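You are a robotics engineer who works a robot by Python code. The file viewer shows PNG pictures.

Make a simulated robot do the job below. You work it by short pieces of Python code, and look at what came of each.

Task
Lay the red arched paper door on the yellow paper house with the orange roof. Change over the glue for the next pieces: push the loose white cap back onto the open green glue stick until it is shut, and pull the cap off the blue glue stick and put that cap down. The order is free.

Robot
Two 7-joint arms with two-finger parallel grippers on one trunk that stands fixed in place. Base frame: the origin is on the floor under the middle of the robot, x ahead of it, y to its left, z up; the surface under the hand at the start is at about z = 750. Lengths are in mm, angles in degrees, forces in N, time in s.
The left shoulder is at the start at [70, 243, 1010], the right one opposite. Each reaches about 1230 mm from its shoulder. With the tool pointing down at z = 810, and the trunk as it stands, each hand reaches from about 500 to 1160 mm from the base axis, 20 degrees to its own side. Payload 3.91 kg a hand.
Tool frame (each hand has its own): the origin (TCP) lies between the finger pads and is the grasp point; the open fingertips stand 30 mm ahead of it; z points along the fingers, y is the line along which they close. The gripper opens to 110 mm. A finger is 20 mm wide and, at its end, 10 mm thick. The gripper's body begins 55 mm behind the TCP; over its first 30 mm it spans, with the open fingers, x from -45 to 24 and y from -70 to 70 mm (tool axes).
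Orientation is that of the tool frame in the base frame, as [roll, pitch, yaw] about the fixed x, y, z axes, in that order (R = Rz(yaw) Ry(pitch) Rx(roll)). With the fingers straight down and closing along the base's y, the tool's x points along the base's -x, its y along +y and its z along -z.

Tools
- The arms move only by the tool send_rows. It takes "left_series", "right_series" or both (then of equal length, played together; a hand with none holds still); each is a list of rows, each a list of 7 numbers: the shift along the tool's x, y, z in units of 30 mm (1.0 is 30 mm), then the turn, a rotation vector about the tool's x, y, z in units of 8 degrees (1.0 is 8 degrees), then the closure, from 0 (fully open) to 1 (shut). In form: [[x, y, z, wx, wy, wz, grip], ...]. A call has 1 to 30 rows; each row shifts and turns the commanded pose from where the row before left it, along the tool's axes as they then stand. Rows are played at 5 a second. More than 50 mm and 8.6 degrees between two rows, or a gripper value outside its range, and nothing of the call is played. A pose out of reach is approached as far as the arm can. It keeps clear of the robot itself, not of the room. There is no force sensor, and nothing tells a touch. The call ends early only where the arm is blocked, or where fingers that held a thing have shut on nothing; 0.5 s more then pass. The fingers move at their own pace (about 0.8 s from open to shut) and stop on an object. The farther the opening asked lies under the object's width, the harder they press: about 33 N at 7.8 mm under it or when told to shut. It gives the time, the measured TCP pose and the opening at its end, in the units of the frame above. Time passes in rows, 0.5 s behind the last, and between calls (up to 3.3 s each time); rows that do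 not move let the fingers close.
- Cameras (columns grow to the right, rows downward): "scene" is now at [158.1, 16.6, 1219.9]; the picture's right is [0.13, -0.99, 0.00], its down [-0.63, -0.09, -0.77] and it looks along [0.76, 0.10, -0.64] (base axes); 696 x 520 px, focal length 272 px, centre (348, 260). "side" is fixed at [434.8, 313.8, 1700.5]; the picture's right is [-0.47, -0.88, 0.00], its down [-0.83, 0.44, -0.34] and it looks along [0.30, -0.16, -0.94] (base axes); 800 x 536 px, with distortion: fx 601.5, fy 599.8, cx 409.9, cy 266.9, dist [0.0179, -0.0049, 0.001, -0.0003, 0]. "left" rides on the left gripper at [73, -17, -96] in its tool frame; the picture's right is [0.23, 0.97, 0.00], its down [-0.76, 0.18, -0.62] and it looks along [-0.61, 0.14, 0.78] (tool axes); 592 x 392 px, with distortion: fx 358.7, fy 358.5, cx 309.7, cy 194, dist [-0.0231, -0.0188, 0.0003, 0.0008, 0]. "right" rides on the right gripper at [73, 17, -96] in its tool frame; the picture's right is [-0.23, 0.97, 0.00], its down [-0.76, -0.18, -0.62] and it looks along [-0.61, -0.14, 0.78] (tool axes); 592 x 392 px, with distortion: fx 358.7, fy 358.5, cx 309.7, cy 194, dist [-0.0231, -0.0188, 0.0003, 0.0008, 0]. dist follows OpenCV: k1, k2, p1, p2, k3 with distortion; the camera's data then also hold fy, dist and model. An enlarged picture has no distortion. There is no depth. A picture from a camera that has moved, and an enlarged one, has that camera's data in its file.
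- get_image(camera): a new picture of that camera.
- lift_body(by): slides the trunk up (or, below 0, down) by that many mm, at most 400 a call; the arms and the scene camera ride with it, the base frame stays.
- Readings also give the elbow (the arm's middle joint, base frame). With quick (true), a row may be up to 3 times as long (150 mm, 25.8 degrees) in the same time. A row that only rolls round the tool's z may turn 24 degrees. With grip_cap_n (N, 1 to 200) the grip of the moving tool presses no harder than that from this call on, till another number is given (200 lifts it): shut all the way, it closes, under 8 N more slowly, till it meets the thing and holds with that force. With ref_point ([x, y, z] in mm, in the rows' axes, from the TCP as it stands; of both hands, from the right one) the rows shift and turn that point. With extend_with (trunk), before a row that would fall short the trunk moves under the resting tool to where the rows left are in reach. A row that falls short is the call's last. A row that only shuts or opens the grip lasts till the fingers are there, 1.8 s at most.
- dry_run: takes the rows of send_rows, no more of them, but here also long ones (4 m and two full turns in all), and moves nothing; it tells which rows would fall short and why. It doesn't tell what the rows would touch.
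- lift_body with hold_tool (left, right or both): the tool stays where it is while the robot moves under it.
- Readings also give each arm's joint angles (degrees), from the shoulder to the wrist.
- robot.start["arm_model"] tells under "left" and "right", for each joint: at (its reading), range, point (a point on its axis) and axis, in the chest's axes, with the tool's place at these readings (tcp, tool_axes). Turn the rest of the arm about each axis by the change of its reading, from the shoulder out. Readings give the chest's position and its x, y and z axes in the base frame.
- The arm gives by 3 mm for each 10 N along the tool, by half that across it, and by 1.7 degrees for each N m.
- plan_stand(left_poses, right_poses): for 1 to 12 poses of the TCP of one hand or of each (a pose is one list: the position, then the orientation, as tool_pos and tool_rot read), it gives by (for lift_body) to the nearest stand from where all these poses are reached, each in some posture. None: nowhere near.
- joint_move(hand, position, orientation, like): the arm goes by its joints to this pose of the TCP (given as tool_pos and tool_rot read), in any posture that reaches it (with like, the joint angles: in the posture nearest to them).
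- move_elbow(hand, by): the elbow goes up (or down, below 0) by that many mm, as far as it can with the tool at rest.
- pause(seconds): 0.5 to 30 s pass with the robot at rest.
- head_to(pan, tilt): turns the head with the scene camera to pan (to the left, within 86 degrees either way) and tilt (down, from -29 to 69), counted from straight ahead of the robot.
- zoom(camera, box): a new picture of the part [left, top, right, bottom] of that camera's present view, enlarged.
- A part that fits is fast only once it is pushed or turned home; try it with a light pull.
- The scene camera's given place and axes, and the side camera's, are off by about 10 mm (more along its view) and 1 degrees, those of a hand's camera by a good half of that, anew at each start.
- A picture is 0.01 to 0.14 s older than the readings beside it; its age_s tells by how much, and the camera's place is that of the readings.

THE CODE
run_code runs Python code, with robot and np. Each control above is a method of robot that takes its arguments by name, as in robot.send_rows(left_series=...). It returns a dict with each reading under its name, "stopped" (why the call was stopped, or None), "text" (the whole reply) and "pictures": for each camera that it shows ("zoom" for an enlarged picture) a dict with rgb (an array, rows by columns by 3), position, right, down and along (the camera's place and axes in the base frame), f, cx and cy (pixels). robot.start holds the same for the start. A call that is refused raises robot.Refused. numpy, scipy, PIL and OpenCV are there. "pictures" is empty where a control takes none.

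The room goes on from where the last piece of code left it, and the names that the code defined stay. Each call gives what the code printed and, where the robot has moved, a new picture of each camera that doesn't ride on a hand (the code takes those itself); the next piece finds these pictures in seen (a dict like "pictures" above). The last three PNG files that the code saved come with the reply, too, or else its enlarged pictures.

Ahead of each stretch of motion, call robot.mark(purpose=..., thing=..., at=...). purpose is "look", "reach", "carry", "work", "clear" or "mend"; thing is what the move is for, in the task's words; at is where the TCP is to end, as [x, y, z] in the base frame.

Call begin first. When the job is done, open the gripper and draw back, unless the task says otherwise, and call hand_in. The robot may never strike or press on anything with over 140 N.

Request:
begin()

```text
The code runs in /workdir/runs/start0.
time: 0.0
left_tool_pos: [616.6, 476.4, 1069.6]
left_tool_rot: [180.0, -0.1, 180.0]
left_width: 110.0
left_joint angles: [95.6, 73.5, -66.5, 113.1, 103.3, -115.4, 42.9]
left_elbow: [257.0, 753.3, 1045.3]
right_tool_pos: [889.7, -51.1, 1009.9]
right_tool_rot: [-179.9, 0.0, 180.0]
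right_width: 109.8
right_joint angles: [86.5, 20.6, -61.5, 78.3, 80.1, -115.5, 54.6]
right_elbow: [588.1, -397.9, 995.9]
trunk travel left (down, up): [-455.0, 485.0]
chest position: [10.2, 1.9, 1009.5]
chest axes: [[1.0, -0.0002, -0.0096], [0.0002, 1.0, -0.0032], [0.0096, 0.0032, 0.9999]]
head pan, tilt: [7.6, 39.2]
at 0 s; pictures: scene, side
```

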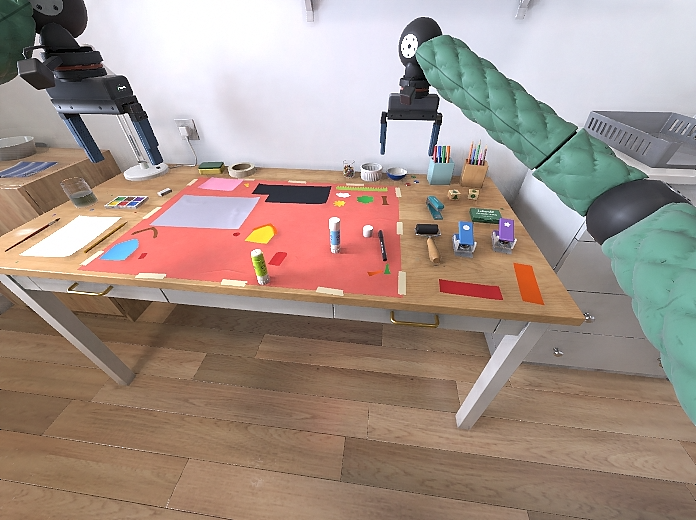

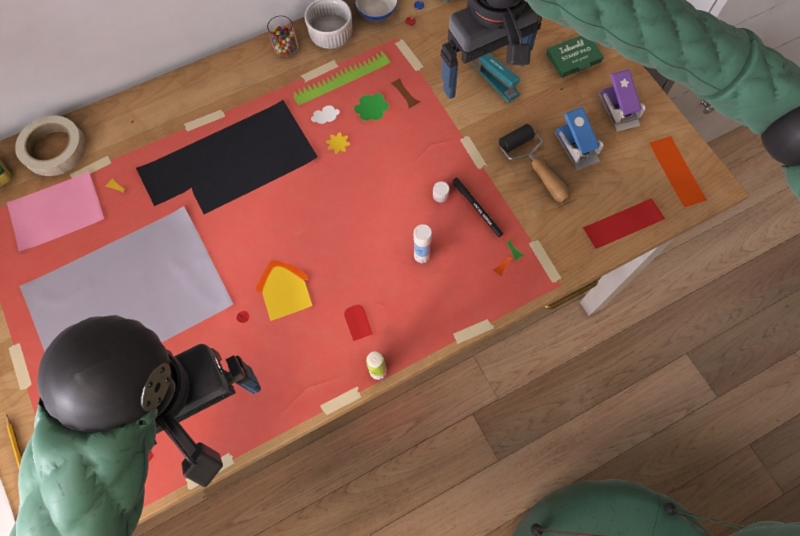

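```python
from PIL import Image
print(robot.start.keys())
print(robot.start["arm_model"])
for k,v in robot.start["pictures"].items():
    print(k,{a:b for a,b in v.items() if a!='rgb'})
z1=robot.zoom(camera="side",box=[240,240,420,400])
z2=robot.zoom(camera="side",box=[380,160,520,280])
z3=robot.zoom(camera="scene",box=[230,200,400,300])
for i,z in enumerate([z1,z2,z3]):
    p=z['pictures']['zoom']
    print({a:b for a,b in p.items() if a!='rgb'},p['rgb'].shape)
    Image.fromarray(p['rgb']).save(f"z{i}.png")
```

```text
dict_keys(['stopped', 'text', 'time', 'left_tool_pos', 'left_tool_rot', 'left_width', 'left_joint angles', 'left_elbow', 'right_tool_pos', 'right_tool_rot', 'right_width', 'right_joint angles', 'right_elbow', 'trunk travel left (down, up)', 'chest position', 'chest axes', 'head pan, tilt', 'pictures', 'arm_model'])
{'left': {'at': [95.63, 73.5, -66.51, 113.1, 103.31, -115.42, 42.89], 'range': [[-66.0, 170.0], [-23.0, 147.0], [-147.0, 147.0], [2.0, 144.0], [-164.0, 164.0], [-115.0, 115.0], [-172.0, 172.0]], 'point': [[60.3, 152.7, 1.8], [60.3, 239.3, 2.1], [106.1, 394.8, 7.5], [243.9, 748.0, 38.5], [370.1, 678.4, 116.6], [592.1, 468.9, 265.2], [593.1, 469.2, 210.2]], 'axis': [[0.0, -1.0, -0.0032], [-0.1076, -0.0032, 0.9942], [-0.2823, -0.9587, -0.0336], [0.4786, -0.1104, -0.871], [-0.654, 0.6171, -0.4376], [-0.6804, -0.7327, -0.0166], [-0.0181, -0.0058, 0.9998]], 'slides': [False, False, False, False, False, False, False], 'tcp': [595.5, 470.0, 75.2], 'tool_axes': [[-0.9998, -0.0001, -0.0181], [-0.0002, 1.0, 0.0058], [0.0181, 0.0058, -0.9998]]}, 'right': {'at': [86.54, 20.59, -61.5, 78.32, 80.13, -115.52, 54.56], 'range': [[-66.0, 170.0], [-23.0, 147.0], [-147.0, 147.0], [2.0, 144.0], [-164.0, 164.0], [-115.0, 115.0], [-172.0, 172.0]], 'point': [[60.3, -159.1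, 0.8], [60.3, -245.7, 0.6], [212.0, -302.7, -7.3], [578.3, -405.3, -8.6], [692.1, -307.2, 57.1], [867.0, -58.4, 207.9], [868.0, -58.1, 152.9]], 'axis': [[0.0, -1.0, -0.0032], [-0.0508, 0.0032, -0.9987], [0.9349, -0.3515, -0.0487], [-0.123, -0.4495, 0.8847], [0.5153, 0.733, 0.4441], [0.8145, -0.58, 0.0123], [0.0186, 0.0048, -0.9998]], 'slides': [False, False, False, False, False, False, False], 'tcp': [870.5, -57.5, 17.9], 'tool_axes': [[-0.9998, 0.0003, -0.0186], [0.0002, 1.0, 0.0048], [0.0186, 0.0048, -0.9998]]}}
scene {'position': array([ 158.1,   16.6, 1219.9]), 'right': array([ 0.1316, -0.9913,  0.0019]), 'down': array([-0.6335, -0.0855, -0.769 ]), 'along': array([ 0.7625,  0.1   , -0.6393]), 'f': 272.5, 'cx': 348.0, 'cy': 260.0, 'age_s': 0.042}
right {'position': array([ 818.2,  -34.1, 1104.2]), 'right': array([ 2.293e-01,  9.733e-01, -6.000e-04]), 'down': array([ 0.7608, -0.1788,  0.6239]), 'along': array([ 0.6072, -0.1435, -0.7815]), 'f': 358.7, 'cx': 309.7, 'cy': 194.0, 'fy': 358.5, 'dist': array([-0.0231, -0.0188,  0.0003,  0.0008,  0.    ]), 'model': 'radial', 'age_s': 0.027}
left {'position': array([ 542.7,  459.1, 1166.3]), 'right': array([-2.264e-01,  9.741e-01, -6.000e-04]), 'down': array([0.7615, 0.1775, 0.6234]), 'along': array([ 0.6073,  0.1407, -0.7819]), 'f': 358.7, 'cx': 309.7, 'cy': 194.0, 'fy': 358.5, 'dist': array([-0.0231, -0.0188,  0.0003,  0.0008,  0.    ]), 'model': 'radial', 'age_s': 0.024}
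side {'position': array([ 434.8,  313.8, 1700.5]), 'right': array([-0.4737, -0.8807,  0.    ]), 'down': array([-0.8272,  0.4449, -0.3432]), 'along': array([ 0.3022, -0.1626, -0.9393]), 'f': 601.5, 'cx': 409.9, 'cy': 266.9, 'fy': 599.8, 'dist': array([ 0.0179, -0.0049,  0.001 , -0.0003,  0.    ]), 'model': 'radial', 'age_s': 0.03}
{'position': array([ 434.8,  313.8, 1700.5]), 'right': array([-0.4737, -0.8807,  0.    ]), 'down': array([-0.8272,  0.4449, -0.3432]), 'along': array([ 0.3022, -0.1626, -0.9393]), 'f': 2017.4, 'cx': 667.3, 'cy': 90.4, 'age_s': 0.03} (538, 800, 3)
{'position': array([ 434.8,  313.8, 1700.5]), 'right': array([-0.4737, -0.8807,  0.    ]), 'down': array([-0.8272,  0.4449, -0.3432]), 'along': array([ 0.3022, -0.1626, -0.9393]), 'f': 2685.8, 'cx': 220.9, 'cy': 478.7, 'age_s': 0.03} (538, 800, 3)
{'position': array([ 158.1,   16.6, 1219.9]), 'right': array([ 0.1316, -0.9913,  0.0019]), 'down': array([-0.6335, -0.0855, -0.769 ]), 'along': array([ 0.7625,  0.1   , -0.6393]), 'f': 1115.5, 'cx': 483.1, 'cy': 300.9, 'age_s': 0.042} (520, 696, 3)
at 0 s; pictures: z0.png, z1.png, z2.png
```

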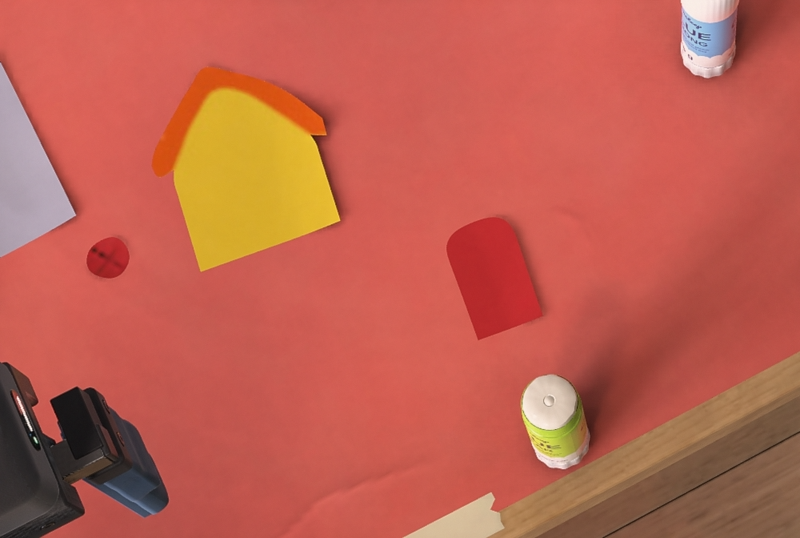

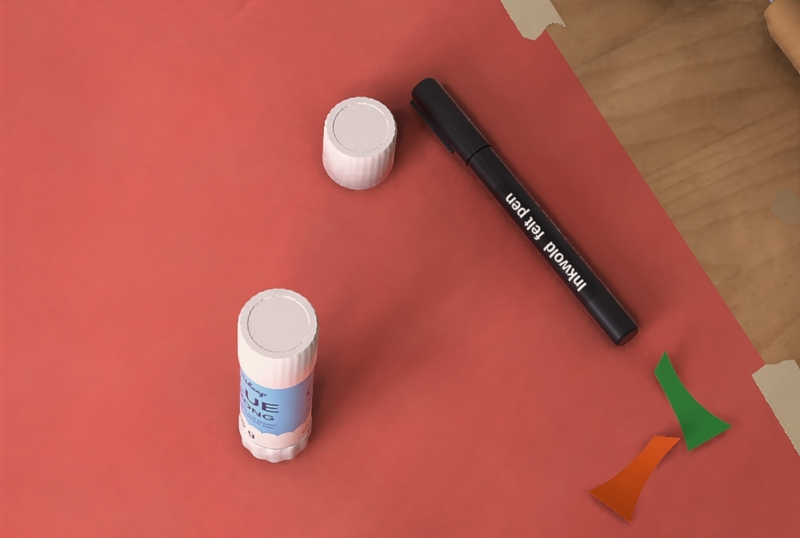

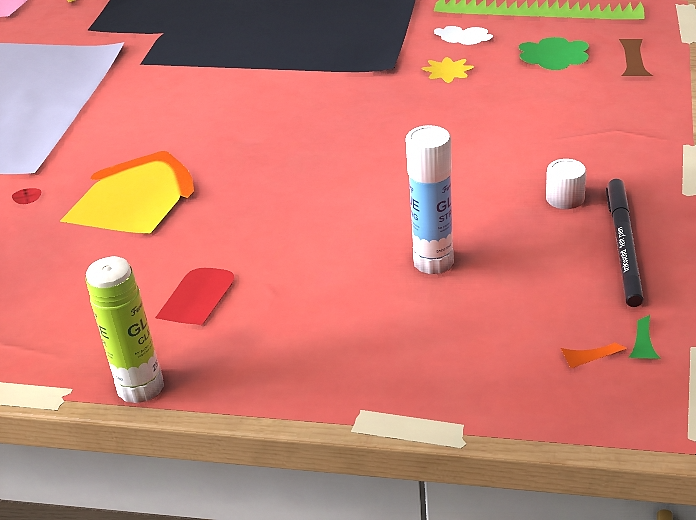

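```python
import cv2
P={}
def zm(name,cam,box):
    z=robot.zoom(camera=cam,box=box); p=z['pictures']['zoom']; P[name]=p
    Image.fromarray(p['rgb']).save(f"{name}.png"); return p
def gi(name,cam):
    z=robot.get_image(camera=cam); p=z['pictures'][cam]; P[name]=p
    Image.fromarray(p['rgb']).save(f"{name}.png"); return p
P['z0']=z1['pictures']['zoom'];P['z1']=z2['pictures']['zoom'];P['z2']=z3['pictures']['zoom']
gi('L0','left');gi('R0','right')
zm('sc_door','scene',[240,220,304,290])
```

```text
at 0 s; pictures: L0.png, R0.png, sc_door.png
```

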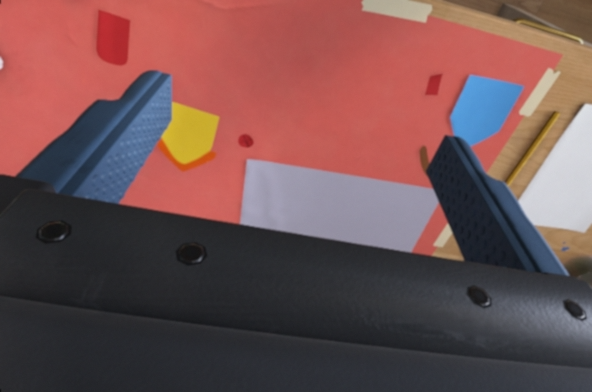

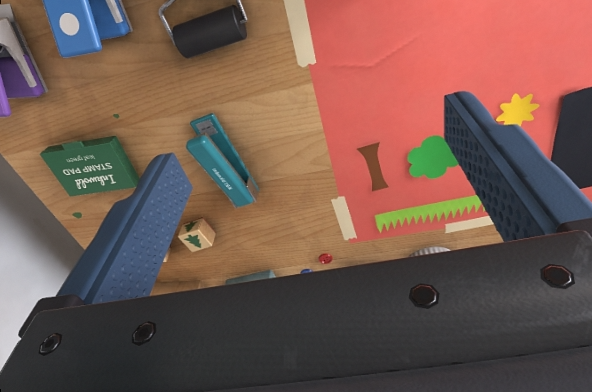

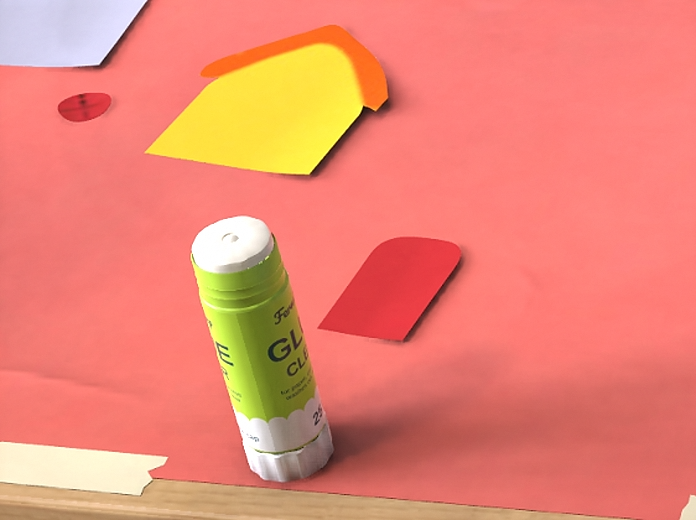

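```python
zm('sd_door','side',[318,290,408,350])
zm('sc_door2','scene',[258,244,300,274])
zm('L_door','left',[70,5,160,70])
for n in ['sd_door','sc_door2','L_door']: print({a:b for a,b in P[n].items() if a!='rgb'})
```

```text
{'position': array([ 434.8,  313.8, 1700.5]), 'right': array([-0.4737, -0.8807,  0.    ]), 'down': array([-0.8272,  0.4449, -0.3432]), 'along': array([ 0.3022, -0.1626, -0.9393]), 'f': 5347.2, 'cx': 816.6, 'cy': -204.3, 'age_s': 0.03}
{'position': array([ 158.1,   16.6, 1219.9]), 'right': array([ 0.1316, -0.9913,  0.0019]), 'down': array([-0.6335, -0.0855, -0.769 ]), 'along': array([ 0.7625,  0.1   , -0.6393]), 'f': 4359.3, 'cx': 1452.0, 'cy': 276.0, 'age_s': 0.042}
{'position': array([ 542.7,  459.1, 1166.3]), 'right': array([-2.264e-01,  9.741e-01, -6.000e-04]), 'down': array([0.7615, 0.1775, 0.6234]), 'along': array([ 0.6073,  0.1407, -0.7819]), 'f': 2015.4, 'cx': 1416.0, 'cy': 1096.5, 'age_s': 0.024}
at 0 s; pictures: sd_door.png, sc_door2.png, L_door.png
```

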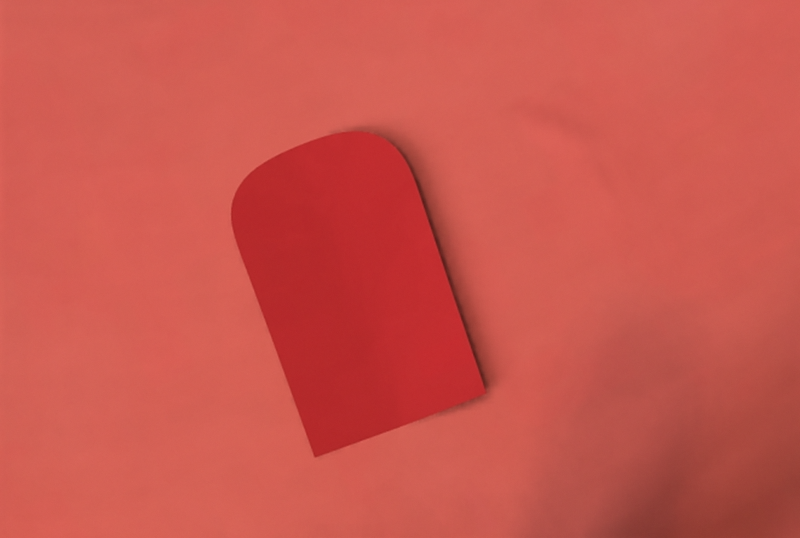

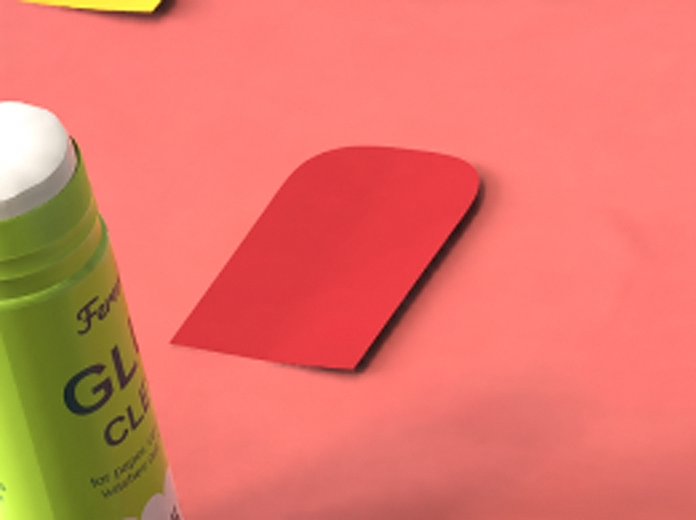

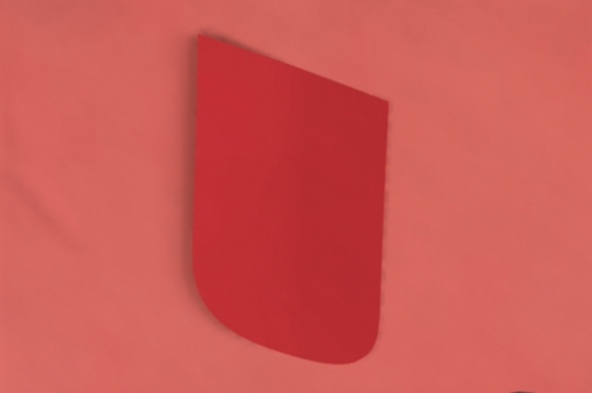

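```python
def ray(p,u,v):
    if 'dist' in p and p.get('dist') is not None:
        K=np.array([[p['f'],0,p['cx']],[0,p.get('fy',p['f']),p['cy']],[0,0,1]])
        x,y=cv2.undistortPoints(np.array([[[u,v]]],float),K,np.array(p['dist'],float))[0,0]
    else:
        x=(u-p['cx'])/p['f'];y=(v-p['cy'])/p['f']
    d=x*p['right']+y*p['down']+p['along']
    return np.array(p['position'],float),d/np.linalg.norm(d)
def onz(p,u,v,z=750):
    o,d=ray(p,u,v); return o+d*(z-o[2])/d[2]
def tri(*obs):
    A=np.zeros((3,3));b=np.zeros(3);rs=[]
    for p,u,v in obs:
        o,d=ray(p,u,v);M=np.eye(3)-np.outer(d,d);A+=M;b+=M@o;rs.append((o,M))
    X=np.linalg.solve(A,b)
    return X,[round(float(np.linalg.norm(M@(X-o))),1) for o,M in rs]
def proj(p,X):
    X=np.atleast_2d(X)-p['position']
    c=np.stack([X@p['right'],X@p['down'],X@p['along']],1)
    if p.get('dist') is not None:
        K=np.array([[p['f'],0,p['cx']],[0,p.get('fy',p['f']),p['cy']],[0,0,1]])
        return cv2.projectPoints(c,np.zeros(3),np.zeros(3),K,np.array(p['dist'],float))[0][:,0]
    return np.stack([p['cx']+p['f']*c[:,0]/c[:,2],p['cy']+p['f']*c[:,1]/c[:,2]],1)
np.set_printoptions(precision=2,suppress=True)
obs={'doorBL':[('sd_door',315,457),('sc_door2',170,343),('L_door',388.5,101)],
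'doorBR':[('sd_door',486,392),('sc_door2',355,369),('L_door',199,33)],
'houseBL':[('z0',201,271),('sc_door',145,152),('L0',219,116.5)],
'houseBR':[('z0',340,220),('sc_door',309,174)],
'greentop':[('z0',549,401),('sc_door',231,237)],
'bluetop':[('z1',277.5,323),('z2',428,136)],
'captop':[('z1',360,126),('z2',566,167)]}
for k,o in obs.items():
    print(k,tri(*[(P[n],u,v) for n,u,v in o]))
    for n,u,v in o: print('    ',n,onz(P[n],u,v))
```

```text
doorBL (array([670.35, 292.41, 755.5 ]), [2.7, 3.8, 2.9])
     sd_door [671.36 289.63 750.  ]
     sc_door2 [672.98 297.97 750.  ]
     L_door [675.13 289.6  750.  ]
doorBR (array([666.24, 259.85, 756.7 ]), [2.6, 3.3, 2.5])
     sd_door [667.42 256.89 750.  ]
     sc_door2 [670.74 265.54 750.  ]
     L_door [670.97 256.23 750.  ]
houseBL (array([762.02, 395.21, 757.88]), [3.0, 4.9, 2.8])
     z0 [765.64 392.97 750.  ]
     sc_door [767.08 403.9  750.  ]
     L0 [769.49 393.26 750.  ]
houseBR (array([751.55, 325.16, 759.96]), [3.4, 3.4])
     z0 [757.03 322.56 750.  ]
     sc_door [761.65 334.17 750.  ]
greentop (array([607.63, 279.49, 845.37]), [2.9, 2.9])
     z0 [628.92 273.12 750.  ]
     sc_door [719.29 348.88 750.  ]
bluetop (array([745.52, 126.21, 857.7 ]), [2.3, 2.3])
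     z1 [786.48  99.85 750.  ]
     z2 [917.54 161.05 750.  ]
captop (array([827.6 ,  43.89, 789.34]), [1.8, 1.8])
     z1 [845.4   30.39 750.  ]
     z2 [887.05  48.04 750.  ]
at 0 s; pictures: none, as the robot has not moved
```

```python
zm('sc_Lgrip','scene',[0,30,190,180])
zm('sc_Rgrip','scene',[355,70,465,165])
zm('sd_Lgrip','side',[130,330,290,500])
```

```text
at 0 s; pictures: sc_Lgrip.png, sc_Rgrip.png, sd_Lgrip.png
```

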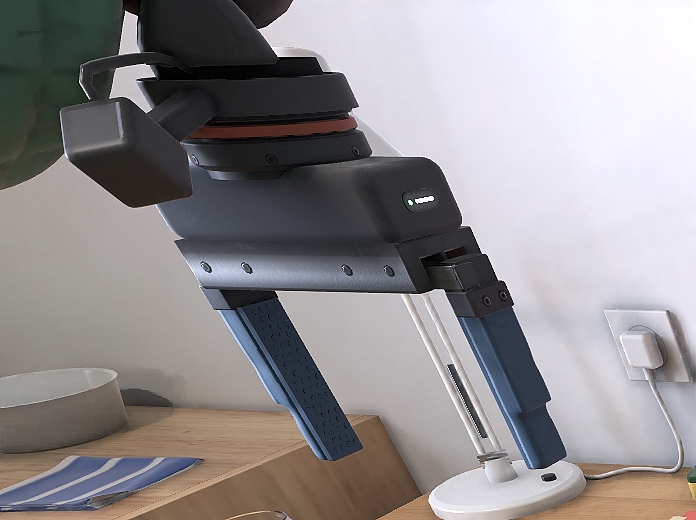

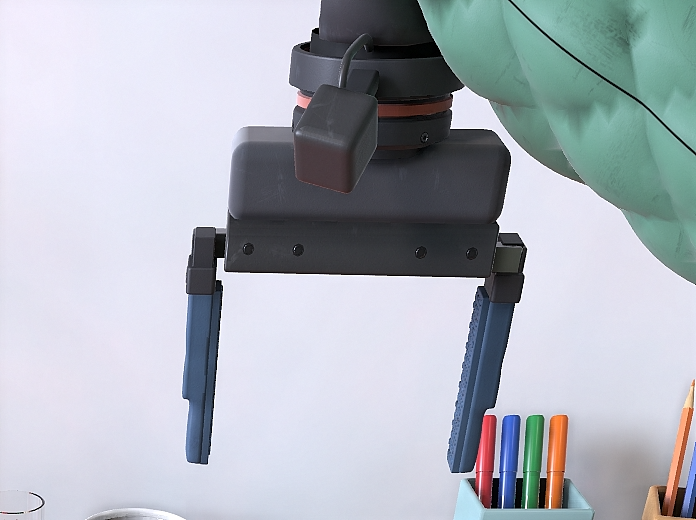

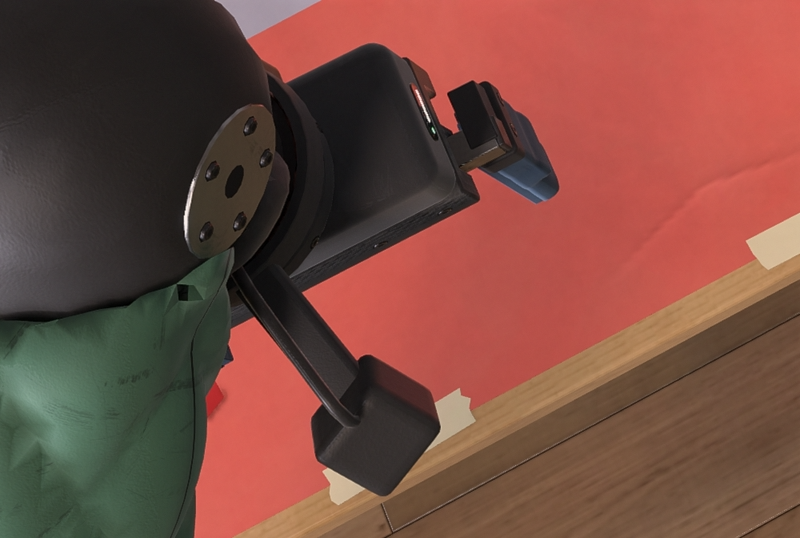

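```python
zm('L_f1','left',[80,55,230,155])
zm('L_f2','left',[390,115,540,215])
zm('sd_Rgrip','side',[420,0,570,110])
```

```text
at 0 s; pictures: L_f1.png, L_f2.png, sd_Rgrip.png
```

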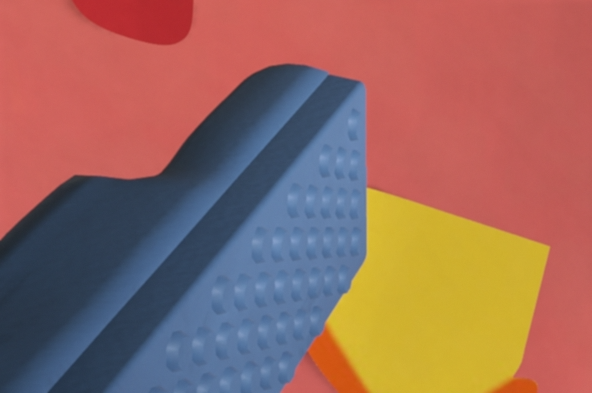

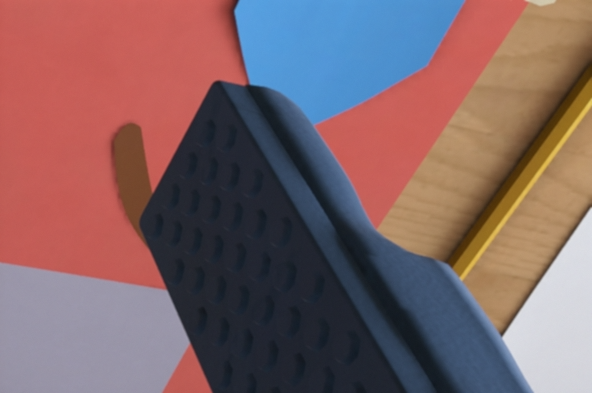

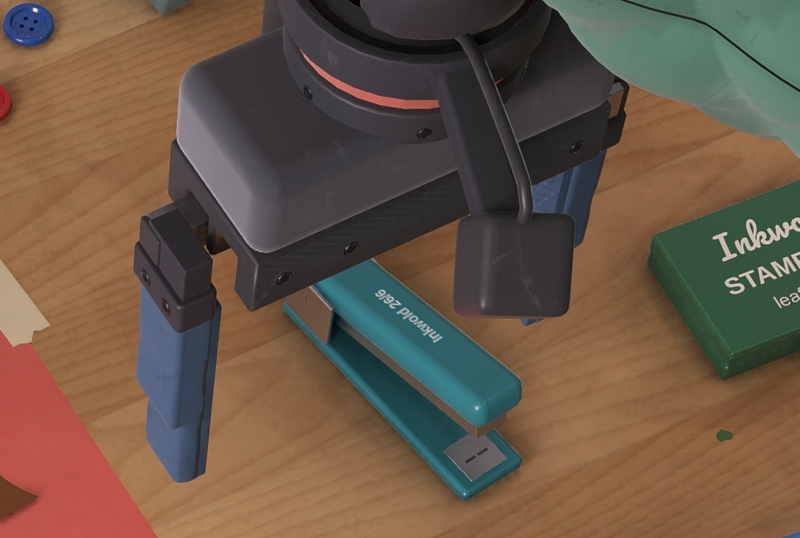

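```python
zm('R_f1','right',[90,130,240,230])
zm('R_f2','right',[400,75,550,175])
tiles=[]
for cam,pts in (('left',[(53,231),(191,253),(479,296),(575,309)]),('right',[(50,344),(144,332),(424,296),(557,276)])):
    row=[]
    for i,(u,v) in enumerate(pts):
        l=min(max(u-49,0),592-98);t=min(max(v-33,0),392-66)
        z=robot.zoom(camera=cam,box=[l,t,l+98,t+66]);p=z['pictures']['zoom'];P[f'{cam}_s{i}']=p
        o,d=ray(P['L0' if cam=='left' else 'R0'],u,v);c=proj(p,o+d*100)[0]
        print(cam,i,c)
        M=np.array([[1,0,100-c[0]],[0,1,100-c[1]]])
        im=cv2.warpAffine(p['rgb'],M,(200,200));im=np.clip(im.astype(float)*2.5,0,255).astype(np.uint8)
        cv2.drawMarker(im,(100,100),(255,0,0),cv2.MARKER_CROSS,10)
        row.append(im)
    tiles.append(np.hstack(row))
Image.fromarray(np.vstack(tiles)).save('screws.png')
```

```text
left 0 [303.36 193.29]
left 1 [297.61 194.99]
left 2 [292.4  194.06]
left 3 [479.99 196.16]
right 0 [308.13 189.  ]
right 1 [300.64 192.94]
right 2 [293.63 194.72]
right 3 [373.24 194.1 ]
at 0 s; pictures: R_f1.png, R_f2.png, screws.png
```

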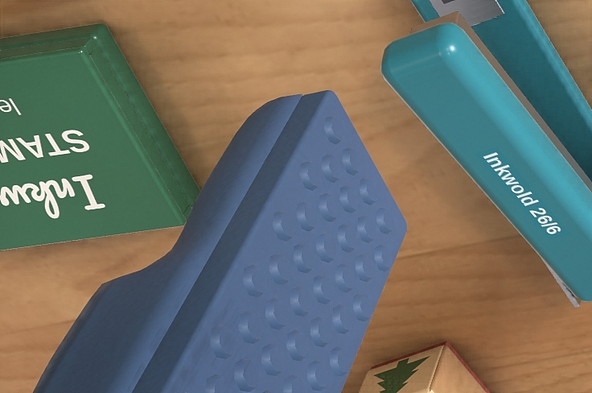

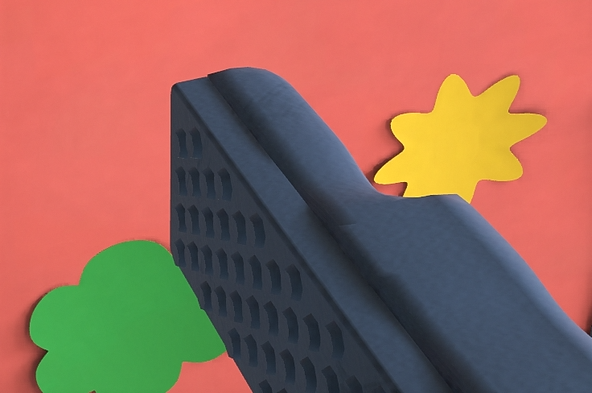

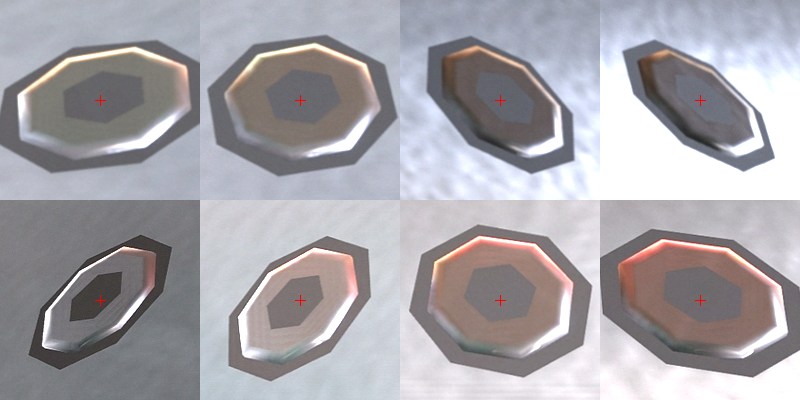

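```python
from scipy.spatial.transform import Rotation as Rot
from scipy.optimize import least_squares
SZ={'scene':(696,520),'side':(800,536),'left':(592,392),'right':(592,392)}
base={c:robot.start['pictures'][c] for c in SZ}
def zoom_at(cam,X,k=5,p0=None):
    p0=p0 or base[cam]
    u,v=proj(p0,X)[0];W,H=SZ[cam];w=W/k;h=H/k
    if not(3<u<W-3 and 3<v<H-3): return None
    l=min(max(u-w/2,0),W-w);t=min(max(v-h/2,0),H-h)
    p=robot.zoom(camera=cam,box=[int(l),int(t),int(l+w),int(t+h)])['pictures']['zoom'];p['cam']=cam
    return p
def ortho(p,c,half=25,res=0.25,z=None):
    n=int(2*half/res);g=(np.arange(n)-(n-1)/2)*res
    X=np.zeros((n,n,3));X[...,0]=c[0]-g[:,None];X[...,1]=c[1]-g[None,:];X[...,2]=c[2] if z is None else z
    uv=proj(p,X.reshape(-1,3)).reshape(n,n,2).astype(np.float32)-0.5
    return cv2.remap(p['rgb'],uv[...,0],uv[...,1],cv2.INTER_LINEAR)
S=base['side']
feat={'ball':((243,316),['scene','left']),'houseBL':((271,320),['scene','left']),'doorBL':((353,341),['scene','left']),
'greyc':((233,304),['scene','left']),'tape1':((341,401),['scene']),'tape2':((474,331),['scene']),'tape3':((544,261),['scene']),
'tape4':((474,155),['scene','right']),'tape5':((409,55),['scene','right']),'trunk':((405,93),['scene','right']),'sun':((338,143),['scene','right']),
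'grassR':((387,58),['scene','right']),'pinkc':((103,219),['scene']),'blackc':((203,213),['scene']),'greyc2':((20,286),['scene'])}
FP={}
rows=[]
for k,((u,v),cams) in feat.items():
    X=onz(S,u,v,755);FP[k]={'X':X}
    row=[]
    for cam in ['side']+cams:
        p=zoom_at(cam,X);FP[k][cam]=p
        row.append(cv2.resize(ortho(p,X,40),(160,160)))
    while len(row)<3: row.append(np.zeros_like(row[0]))
    rows.append(np.vstack(row))
Image.fromarray(np.vstack([np.hstack(rows[:8]),np.hstack(rows[8:]+[rows[0]*0])])).save('feats.png')
```

```text
Traceback (most recent call last):
  File "code8", line 30, in <module>
    row.append(cv2.resize(ortho(p,X,40),(160,160)))
                          ~~~~~^^^^^^^^
  File "code8", line 16, in ortho
    uv=proj(p,X.reshape(-1,3)).reshape(n,n,2).astype(np.float32)-0.5
       ~~~~^^^^^^^^^^^^^^^^^^^
  File "code4", line 19, in proj
    X=np.atleast_2d(X)-p['position']
                       ~^^^^^^^^^^^^
TypeError: 'NoneType' object is not subscriptable
at 0 s; pictures: 044_zoom.png, 045_zoom.png, 046_zoom.png
```

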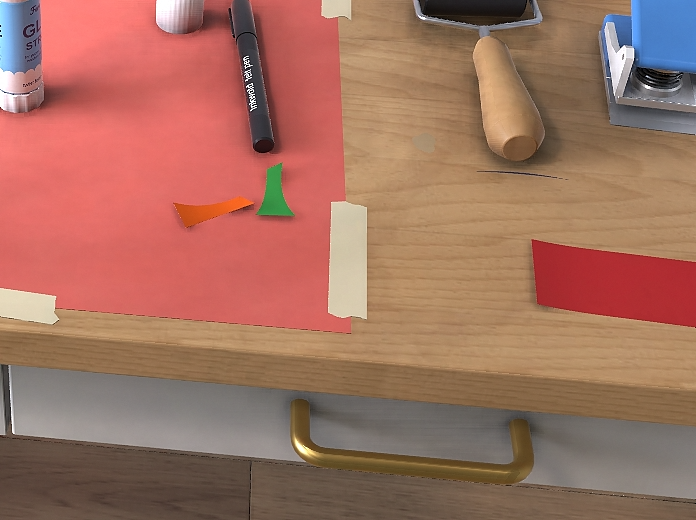

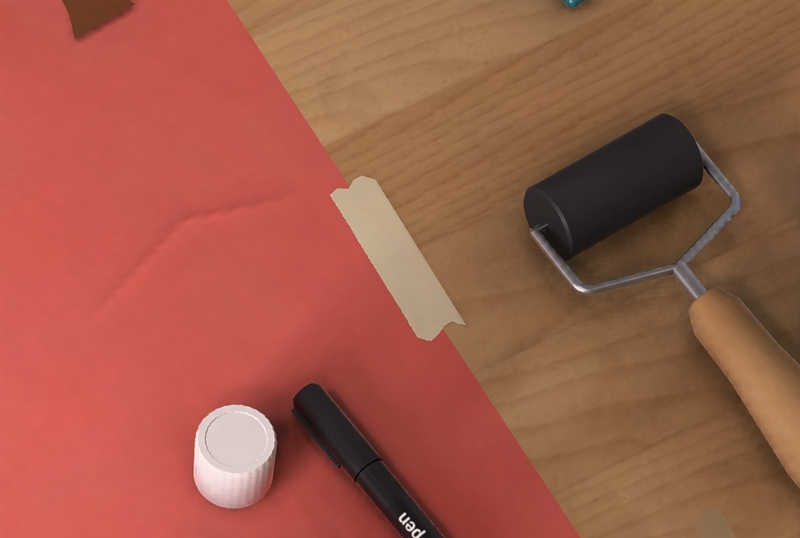

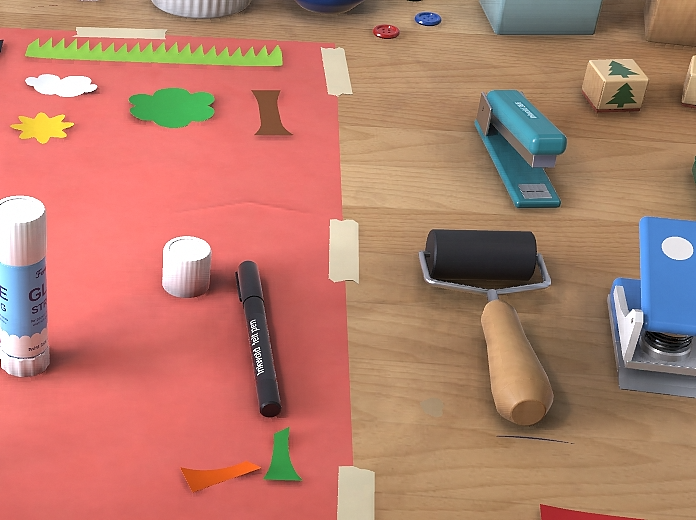

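```python
feat['tape4']=((466,141),['scene','right']);feat['tape5']=((415,66),['scene','right'])
feat['tape6']=((230,460),['scene','left'])
FP={};rows=[]
for k,((u,v),cams) in feat.items():
    X=onz(S,u,v,755);FP[k]={'X':X}
    row=[]
    for cam in ['side']+cams:
        p=zoom_at(cam,X)
        if p is None: continue
        FP[k][cam]=p
        row.append(cv2.resize(ortho(p,X,40),(160,160)))
    while len(row)<3: row.append(np.zeros_like(row[0]))
    rows.append(np.vstack(row))
Image.fromarray(np.vstack([np.hstack(rows[:8]),np.hstack(rows[8:])])).save('feats.png')
print(list(feat))
```

```text
['ball', 'houseBL', 'doorBL', 'greyc', 'tape1', 'tape2', 'tape3', 'tape4', 'tape5', 'trunk', 'sun', 'grassR', 'pinkc', 'blackc', 'greyc2', 'tape6']
at 0 s; pictures: feats.png
```

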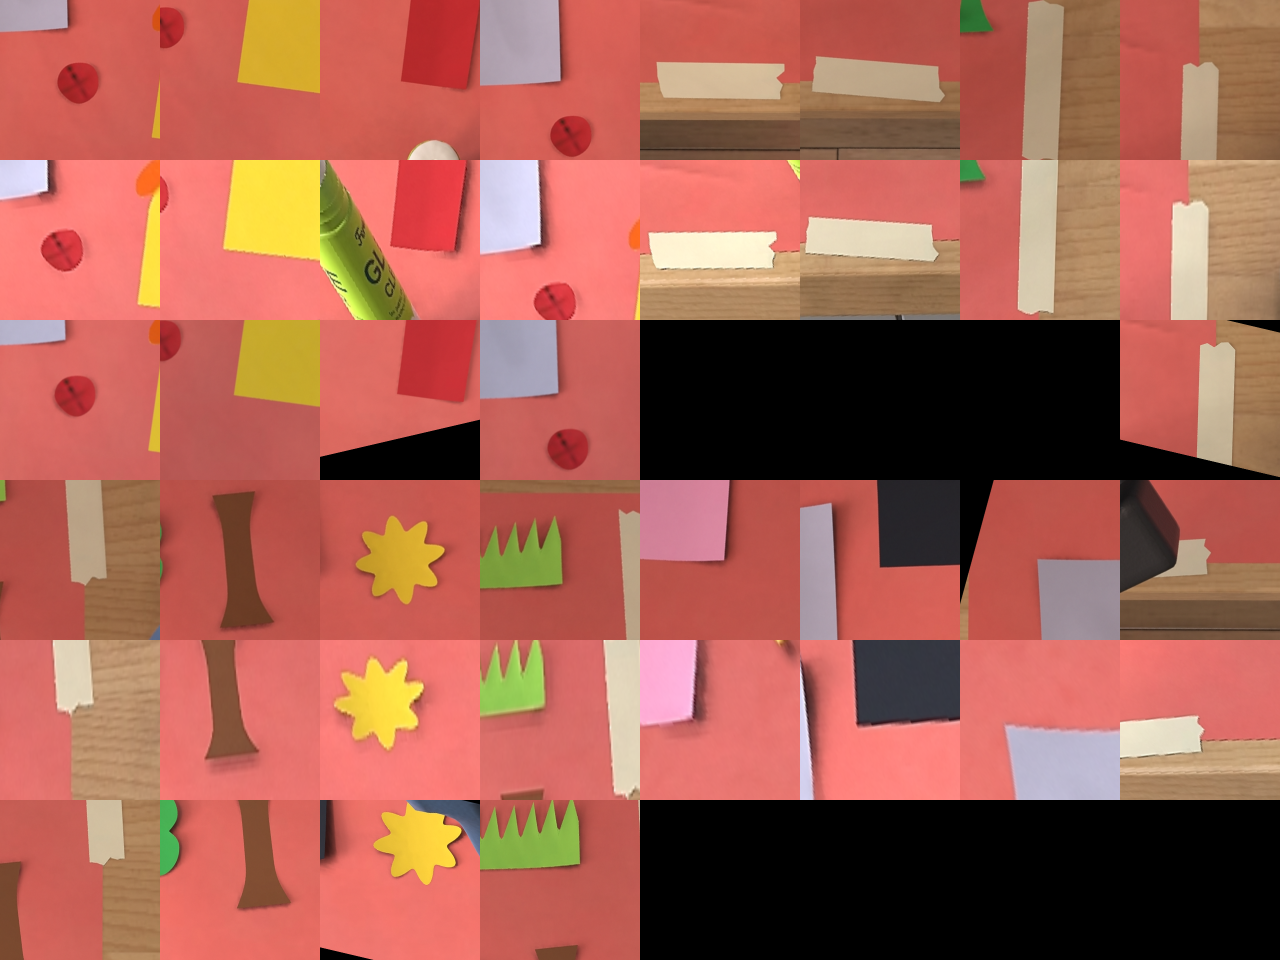

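```python
def Rm(rpy): return Rot.from_euler('xyz',rpy,degrees=True).as_matrix()
def camR(p):
    R=np.stack([p['right'],p['down'],p['along']],1);U,_,V=np.linalg.svd(R);return U@V
def nxy(p,u,v):
    o,d=ray(p,u,v);c=camR(p).T@d;return c[:2]/c[2]
OBS=[] # (cam, pos, R, xy, kind, key, sigma_rad, toolpose)
def add(cam,p,u,v,key,sig=0.0006,tool=None):
    OBS.append(dict(cam=cam,pos=np.array(p['position'],float),R=camR(p),xy=nxy(p,u,v),key=key,sig=sig,tool=tool))
man={'ball':{'side':(78,82),'scene':(62,90),'left':(75,76)},
'houseBL':{'side':(78,82),'scene':(63,89),'left':(74,75)},
'greyc':{'side':(80.5,80.5),'scene':(61,85),'left':(78,73)},
'tape1':{'side':(16.5,62),'scene':(8.5,73)},'tape1.b':{'side':(144.5,64),'scene':(136.5,72)},
'tape2':{'side':(16,56.5),'scene':(8.5,57)},'tape2.b':{'side':(139,102),'scene':(132,101.5)},
'tape3':{'side':(63,157),'scene':(58,151)},'tape4':{'side':(63,65),'scene':(52,43),'right':(80,24.5)},
'tape5':{'side':(85.5,104),'scene':(72,73),'right':(103.5,65)},
'trunk':{'side':(113,142),'scene':(99,111.5),'right':(131,104)},'trunk.b':{'side':(60.5,148),'scene':(45,119),'right':(77,109)},
'sun':{'side':(80,79),'scene':(59,62.5),'right':(97.5,41)},'grassR':{'side':(82,103),'scene':(65,66),'right':(100,62.5)},
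'pinkc':{'side':(84,80),'scene':(52,78.5)},'blackc':{'side':(80,87),'scene':(57,84)},'greyc2':{'side':(77.5,79),'scene':(45,85)},'tape6':{'side':(86,59),'scene':(79,75)}}
for k,d in man.items():
    f=FP[k.split('.')[0]]
    for cam,(a,b) in d.items():
        X=f['X']+np.array([-(b-80)*.5,-(a-80)*.5,0]);u,v=proj(f[cam],X)[0];add(cam,f[cam],u,v,k,0.0008 if cam in('left','right') else 0.0005)
camof=lambda n:'side' if n.startswith('sd') or n in('z0','z1') else 'scene' if n.startswith('sc') or n=='z2' else 'left' if n[0] in 'Ll' else 'right'
for k in ['doorBL','doorBR','houseBR','greentop','bluetop','captop']:
    for n,u,v in obs[k]: add(camof(n),P[n],u,v,k,0.0004 if 'door' in k else 0.0008)
T0={h:(np.array(robot.start[h+'_tool_pos'],float),Rm(robot.start[h+'_tool_rot']),h+'0') for h in('left','right')}
for n,h,l in [('L_f1','left',[(364,81,(10,-55,30)),(366,257,(-10,-55,30))]),('L_f2','left',[(217,80,(10,55,30)),(138,222,(-10,55,30))]),
 ('R_f1','right',[(332,89,(10,-55,30)),(409,226,(-10,-55,30))]),('R_f2','right',[(172,84,(10,55,30)),(171,252,(-10,55,30))])]:
    for u,v,k in l: add(h,P[n],u,v,k,0.002,T0[h])
for n,h,l in [('sc_Rgrip','right',[(207,464,(10,55,30)),(452,473,(10,-55,30)),(248,249,'s3'),(298,250,'s2'),(421,253,'s1'),(471.5,253.5,'s0')]),
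 ('sc_Lgrip','left',[(334,461,(10,55,30)),(363,447,(-10,55,30)),(206,267,'s3'),(247,268,'s2'),(347,270,'s1'),(389.5,271,'s0')]),
 ('sd_Rgrip','right',[(284,278,'s3'),(351,248,'s2'),(576,147,'s0')]),('sd_Lgrip','left',[(379,245,'s1')])]:
    for u,v,k in l: add(camof(n),P[n],u,v,k,0.0008,T0[h])
sc={'left':[(303.36+4,193.29-3),(297.61+3,194.99-3),(292.4+4,194.06-3),(479.99+2,196.16-2)],'right':[(308.13-3,189-4),(300.64-4,192.94+2),(293.63,194.72-7),(373.24+2,194.1-6)]}
for h in sc:
    for i,(u,v) in enumerate(sc[h]): add(h,P[f'{h}_s{i}'],u,v,f's{i}',0.002,T0[h])
CAMS=['side','scene','left','right']
FLAT=lambda k:k.startswith('tape') or k in('doorBL','houseBL','ball')
def BA(verbose=True):
    global CAL,PTS,ZT,TB,SCR
    keys=sorted({o['key'] for o in OBS if o['tool'] is None});tk=sorted({o['tool'][2] for o in OBS if o['tool'] is not None and o['cam'] in('side','scene')})
    X0=[]
    for k in keys:
        A=np.zeros((3,3));b=np.zeros(3)
        for o in OBS:
            if o['key']==k:
                d=o['R']@np.r_[o['xy'],1];d/=np.linalg.norm(d);M=np.eye(3)-np.outer(d,d);A+=M;b+=M@o['pos']
        A[2,2]+=1e-3;b[2]+=0.755
        X0.append(np.linalg.solve(A,b))
    x0=np.r_[np.zeros(24),[24,-62,27,50,10],755,np.zeros(3*len(tk)),np.ravel(X0)];n0=30+3*len(tk)
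    def res(x,det=False):
        C={c:(x[6*i:6*i+3],Rot.from_rotvec(np.radians(x[6*i+3:6*i+6])).as_matrix()) for i,c in enumerate(CAMS)}
        xs,zs,y1,y2,fw=x[24:29];pts=dict(zip(keys,x[n0:].reshape(-1,3)));tb=dict(zip(tk,x[30:n0].reshape(-1,3)));r=[]
        for o in OBS:
            k=o['key']
            if o['tool'] is None: X=pts[k]
            else:
                l=np.array([xs,[-y2,-y1,y1,y2][int(k[1])],zs]) if isinstance(k,str) else np.array([k[0]*fw/10,k[1],k[2]])
                X=o['tool'][0]+o['tool'][1]@l
                if o['cam'] in('side','scene'): X=X+tb[o['tool'][2]]
            t,R=C[o['cam']];c=R.T@(o['R'].T@(X-o['pos'])-t);r.append((c[:2]/c[2]-o['xy'])/o['sig'])
        if det: return r
        r=list(np.ravel(r))
        for i,c in enumerate(CAMS):
            s=1 if i<2 else .55
            r+=list(x[6*i:6*i+3]/(np.array([6,6,10])*s))+list(x[6*i+3:6*i+6]/(0.7*s))
        r+=[(pts[k][2]-x[29])/0.6 for k in keys if FLAT(k)]+list(x[30:n0]/1.0)+[(fw-10)/.5]
        return np.array(r)
    s=least_squares(res,x0,loss='soft_l1',f_scale=2);x=s.x
    CAL={c:(x[6*i:6*i+3],Rot.from_rotvec(np.radians(x[6*i+3:6*i+6])).as_matrix()) for i,c in enumerate(CAMS)}
    PTS=dict(zip(keys,x[n0:].reshape(-1,3)));ZT=x[29];TB=dict(zip(tk,x[30:n0].reshape(-1,3)));SCR=x[24:29]
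    sd=np.sqrt(np.diag(np.linalg.pinv(s.jac.T@s.jac)))
    if verbose:
        print('cost',s.cost,len(OBS));
        for i,c in enumerate(CAMS):print(c,x[6*i:6*i+6],sd[6*i:6*i+6])
        print('screws',x[24:29],'ZT',ZT,sd[29],TB)
        for i,k in enumerate(keys):print(k,PTS[k],sd[n0+3*i:n0+3*i+3])
        for o,r in zip(OBS,res(x,True)):
            if np.abs(r).max()>2: print('  big',o['cam'],o['key'],r)
def cal(p,cam):
    q=dict(p);t,R=CAL[cam];R0=camR(p);q['position']=np.array(p['position'])+R0@t;R1=R0@R
    q['right'],q['down'],q['along']=R1.T;return q
BA()
```

```text
cost 24.029369528481585 91
side [ 3.25 -1.57 -8.79  0.6  -0.5   0.09] [1.82 1.69 1.21 0.11 0.11 0.08]
scene [ 5.41 -5.44  5.91 -0.17  0.34  0.79] [1.25 1.32 1.03 0.1  0.08 0.06]
left [-0.73  7.14  0.37 -0.22  0.23 -0.09] [0.18 0.36 0.25 0.13 0.08 0.06]
right [ 0.37 -0.44 -4.59 -0.14  0.23 -0.01] [0.19 0.38 0.25 0.15 0.09 0.08]
screws [ 23.01 -63.02  24.95  45.48   9.65] ZT 749.4688963918298 0.8436702161399621 {'left0': array([-0.04, -0.38, -0.72]), 'right0': array([-0.99,  0.31,  0.15])}
ball [808.25 433.37 749.52] [1.01 0.59 0.95]
blackc [1015.22  421.11  749.68] [1.51 0.8  1.38]
bluetop [763.08 120.14 849.85] [1.17 0.63 1.21]
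captop [849.52  35.49 776.96] [1.47 0.69 1.48]
doorBL [684.41 290.17 749.58] [0.75 0.48 0.84]
doorBR [679.96 257.04 750.85] [0.74 0.49 0.85]
grassR [1150.42  -20.53  751.05] [1.68 0.67 1.41]
greentop [621.5  276.82 841.24] [0.99 0.71 1.16]
greyc [835.79 438.62 751.03] [1.11 0.62 1.12]
greyc2 [1035.7   741.58  752.28] [1.93 1.48 1.65]
houseBL [780.22 395.58 749.45] [0.94 0.55 0.93]
houseBR [770.75 323.72 751.76] [1.3  0.77 1.45]
pinkc [1089.94  577.72  751.21] [1.88 1.13 1.59]
sun [1033.97  149.54  750.54] [1.08 0.59 1.03]
tape1 [616.38 382.31 749.43] [0.89 0.66 0.93]
tape1.b [615.5  317.11 749.48] [0.85 0.61 0.94]
tape2 [617.95 141.25 749.57] [0.82 0.58 0.95]
tape2.b [594.6   79.04 749.47] [0.82 0.62 0.96]
tape3 [616.28 -49.92 749.31] [0.85 0.69 0.98]
tape4 [934.17 -52.91 749.42] [0.84 0.48 0.91]
tape5 [1107.78  -61.93  749.42] [1.4  0.66 1.  ]
tape6 [618.75 533.65 749.52] [0.99 0.81 0.94]
trunk [1040.27  -28.97  751.35] [1.21 0.57 1.26]
trunk.b [1037.37   -1.67  751.51] [1.16 0.54 1.19]
at 0 s; pictures: none, as the robot has not moved
```

```python
cb={c:cal(base[c],c) for c in CAMS}
for n,k,z in [('green','greentop',795),('blue','bluetop',800),('cap','captop',765)]:
    X=np.r_[PTS[k][:2],z]
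    ims=[]
    for cam in['scene','side']:
        p=zoom_at(cam,X,k=11 if cam=='scene' else 10,p0=cb[cam]);P[f'{cam}_{n}']=cal(p,cam)
        W=p['rgb'].shape[1];ims.append(p['rgb'][:520])
    Image.fromarray(np.hstack(ims)).save(n+'.png')
```

```text
at 0 s; pictures: green.png, blue.png, cap.png
```

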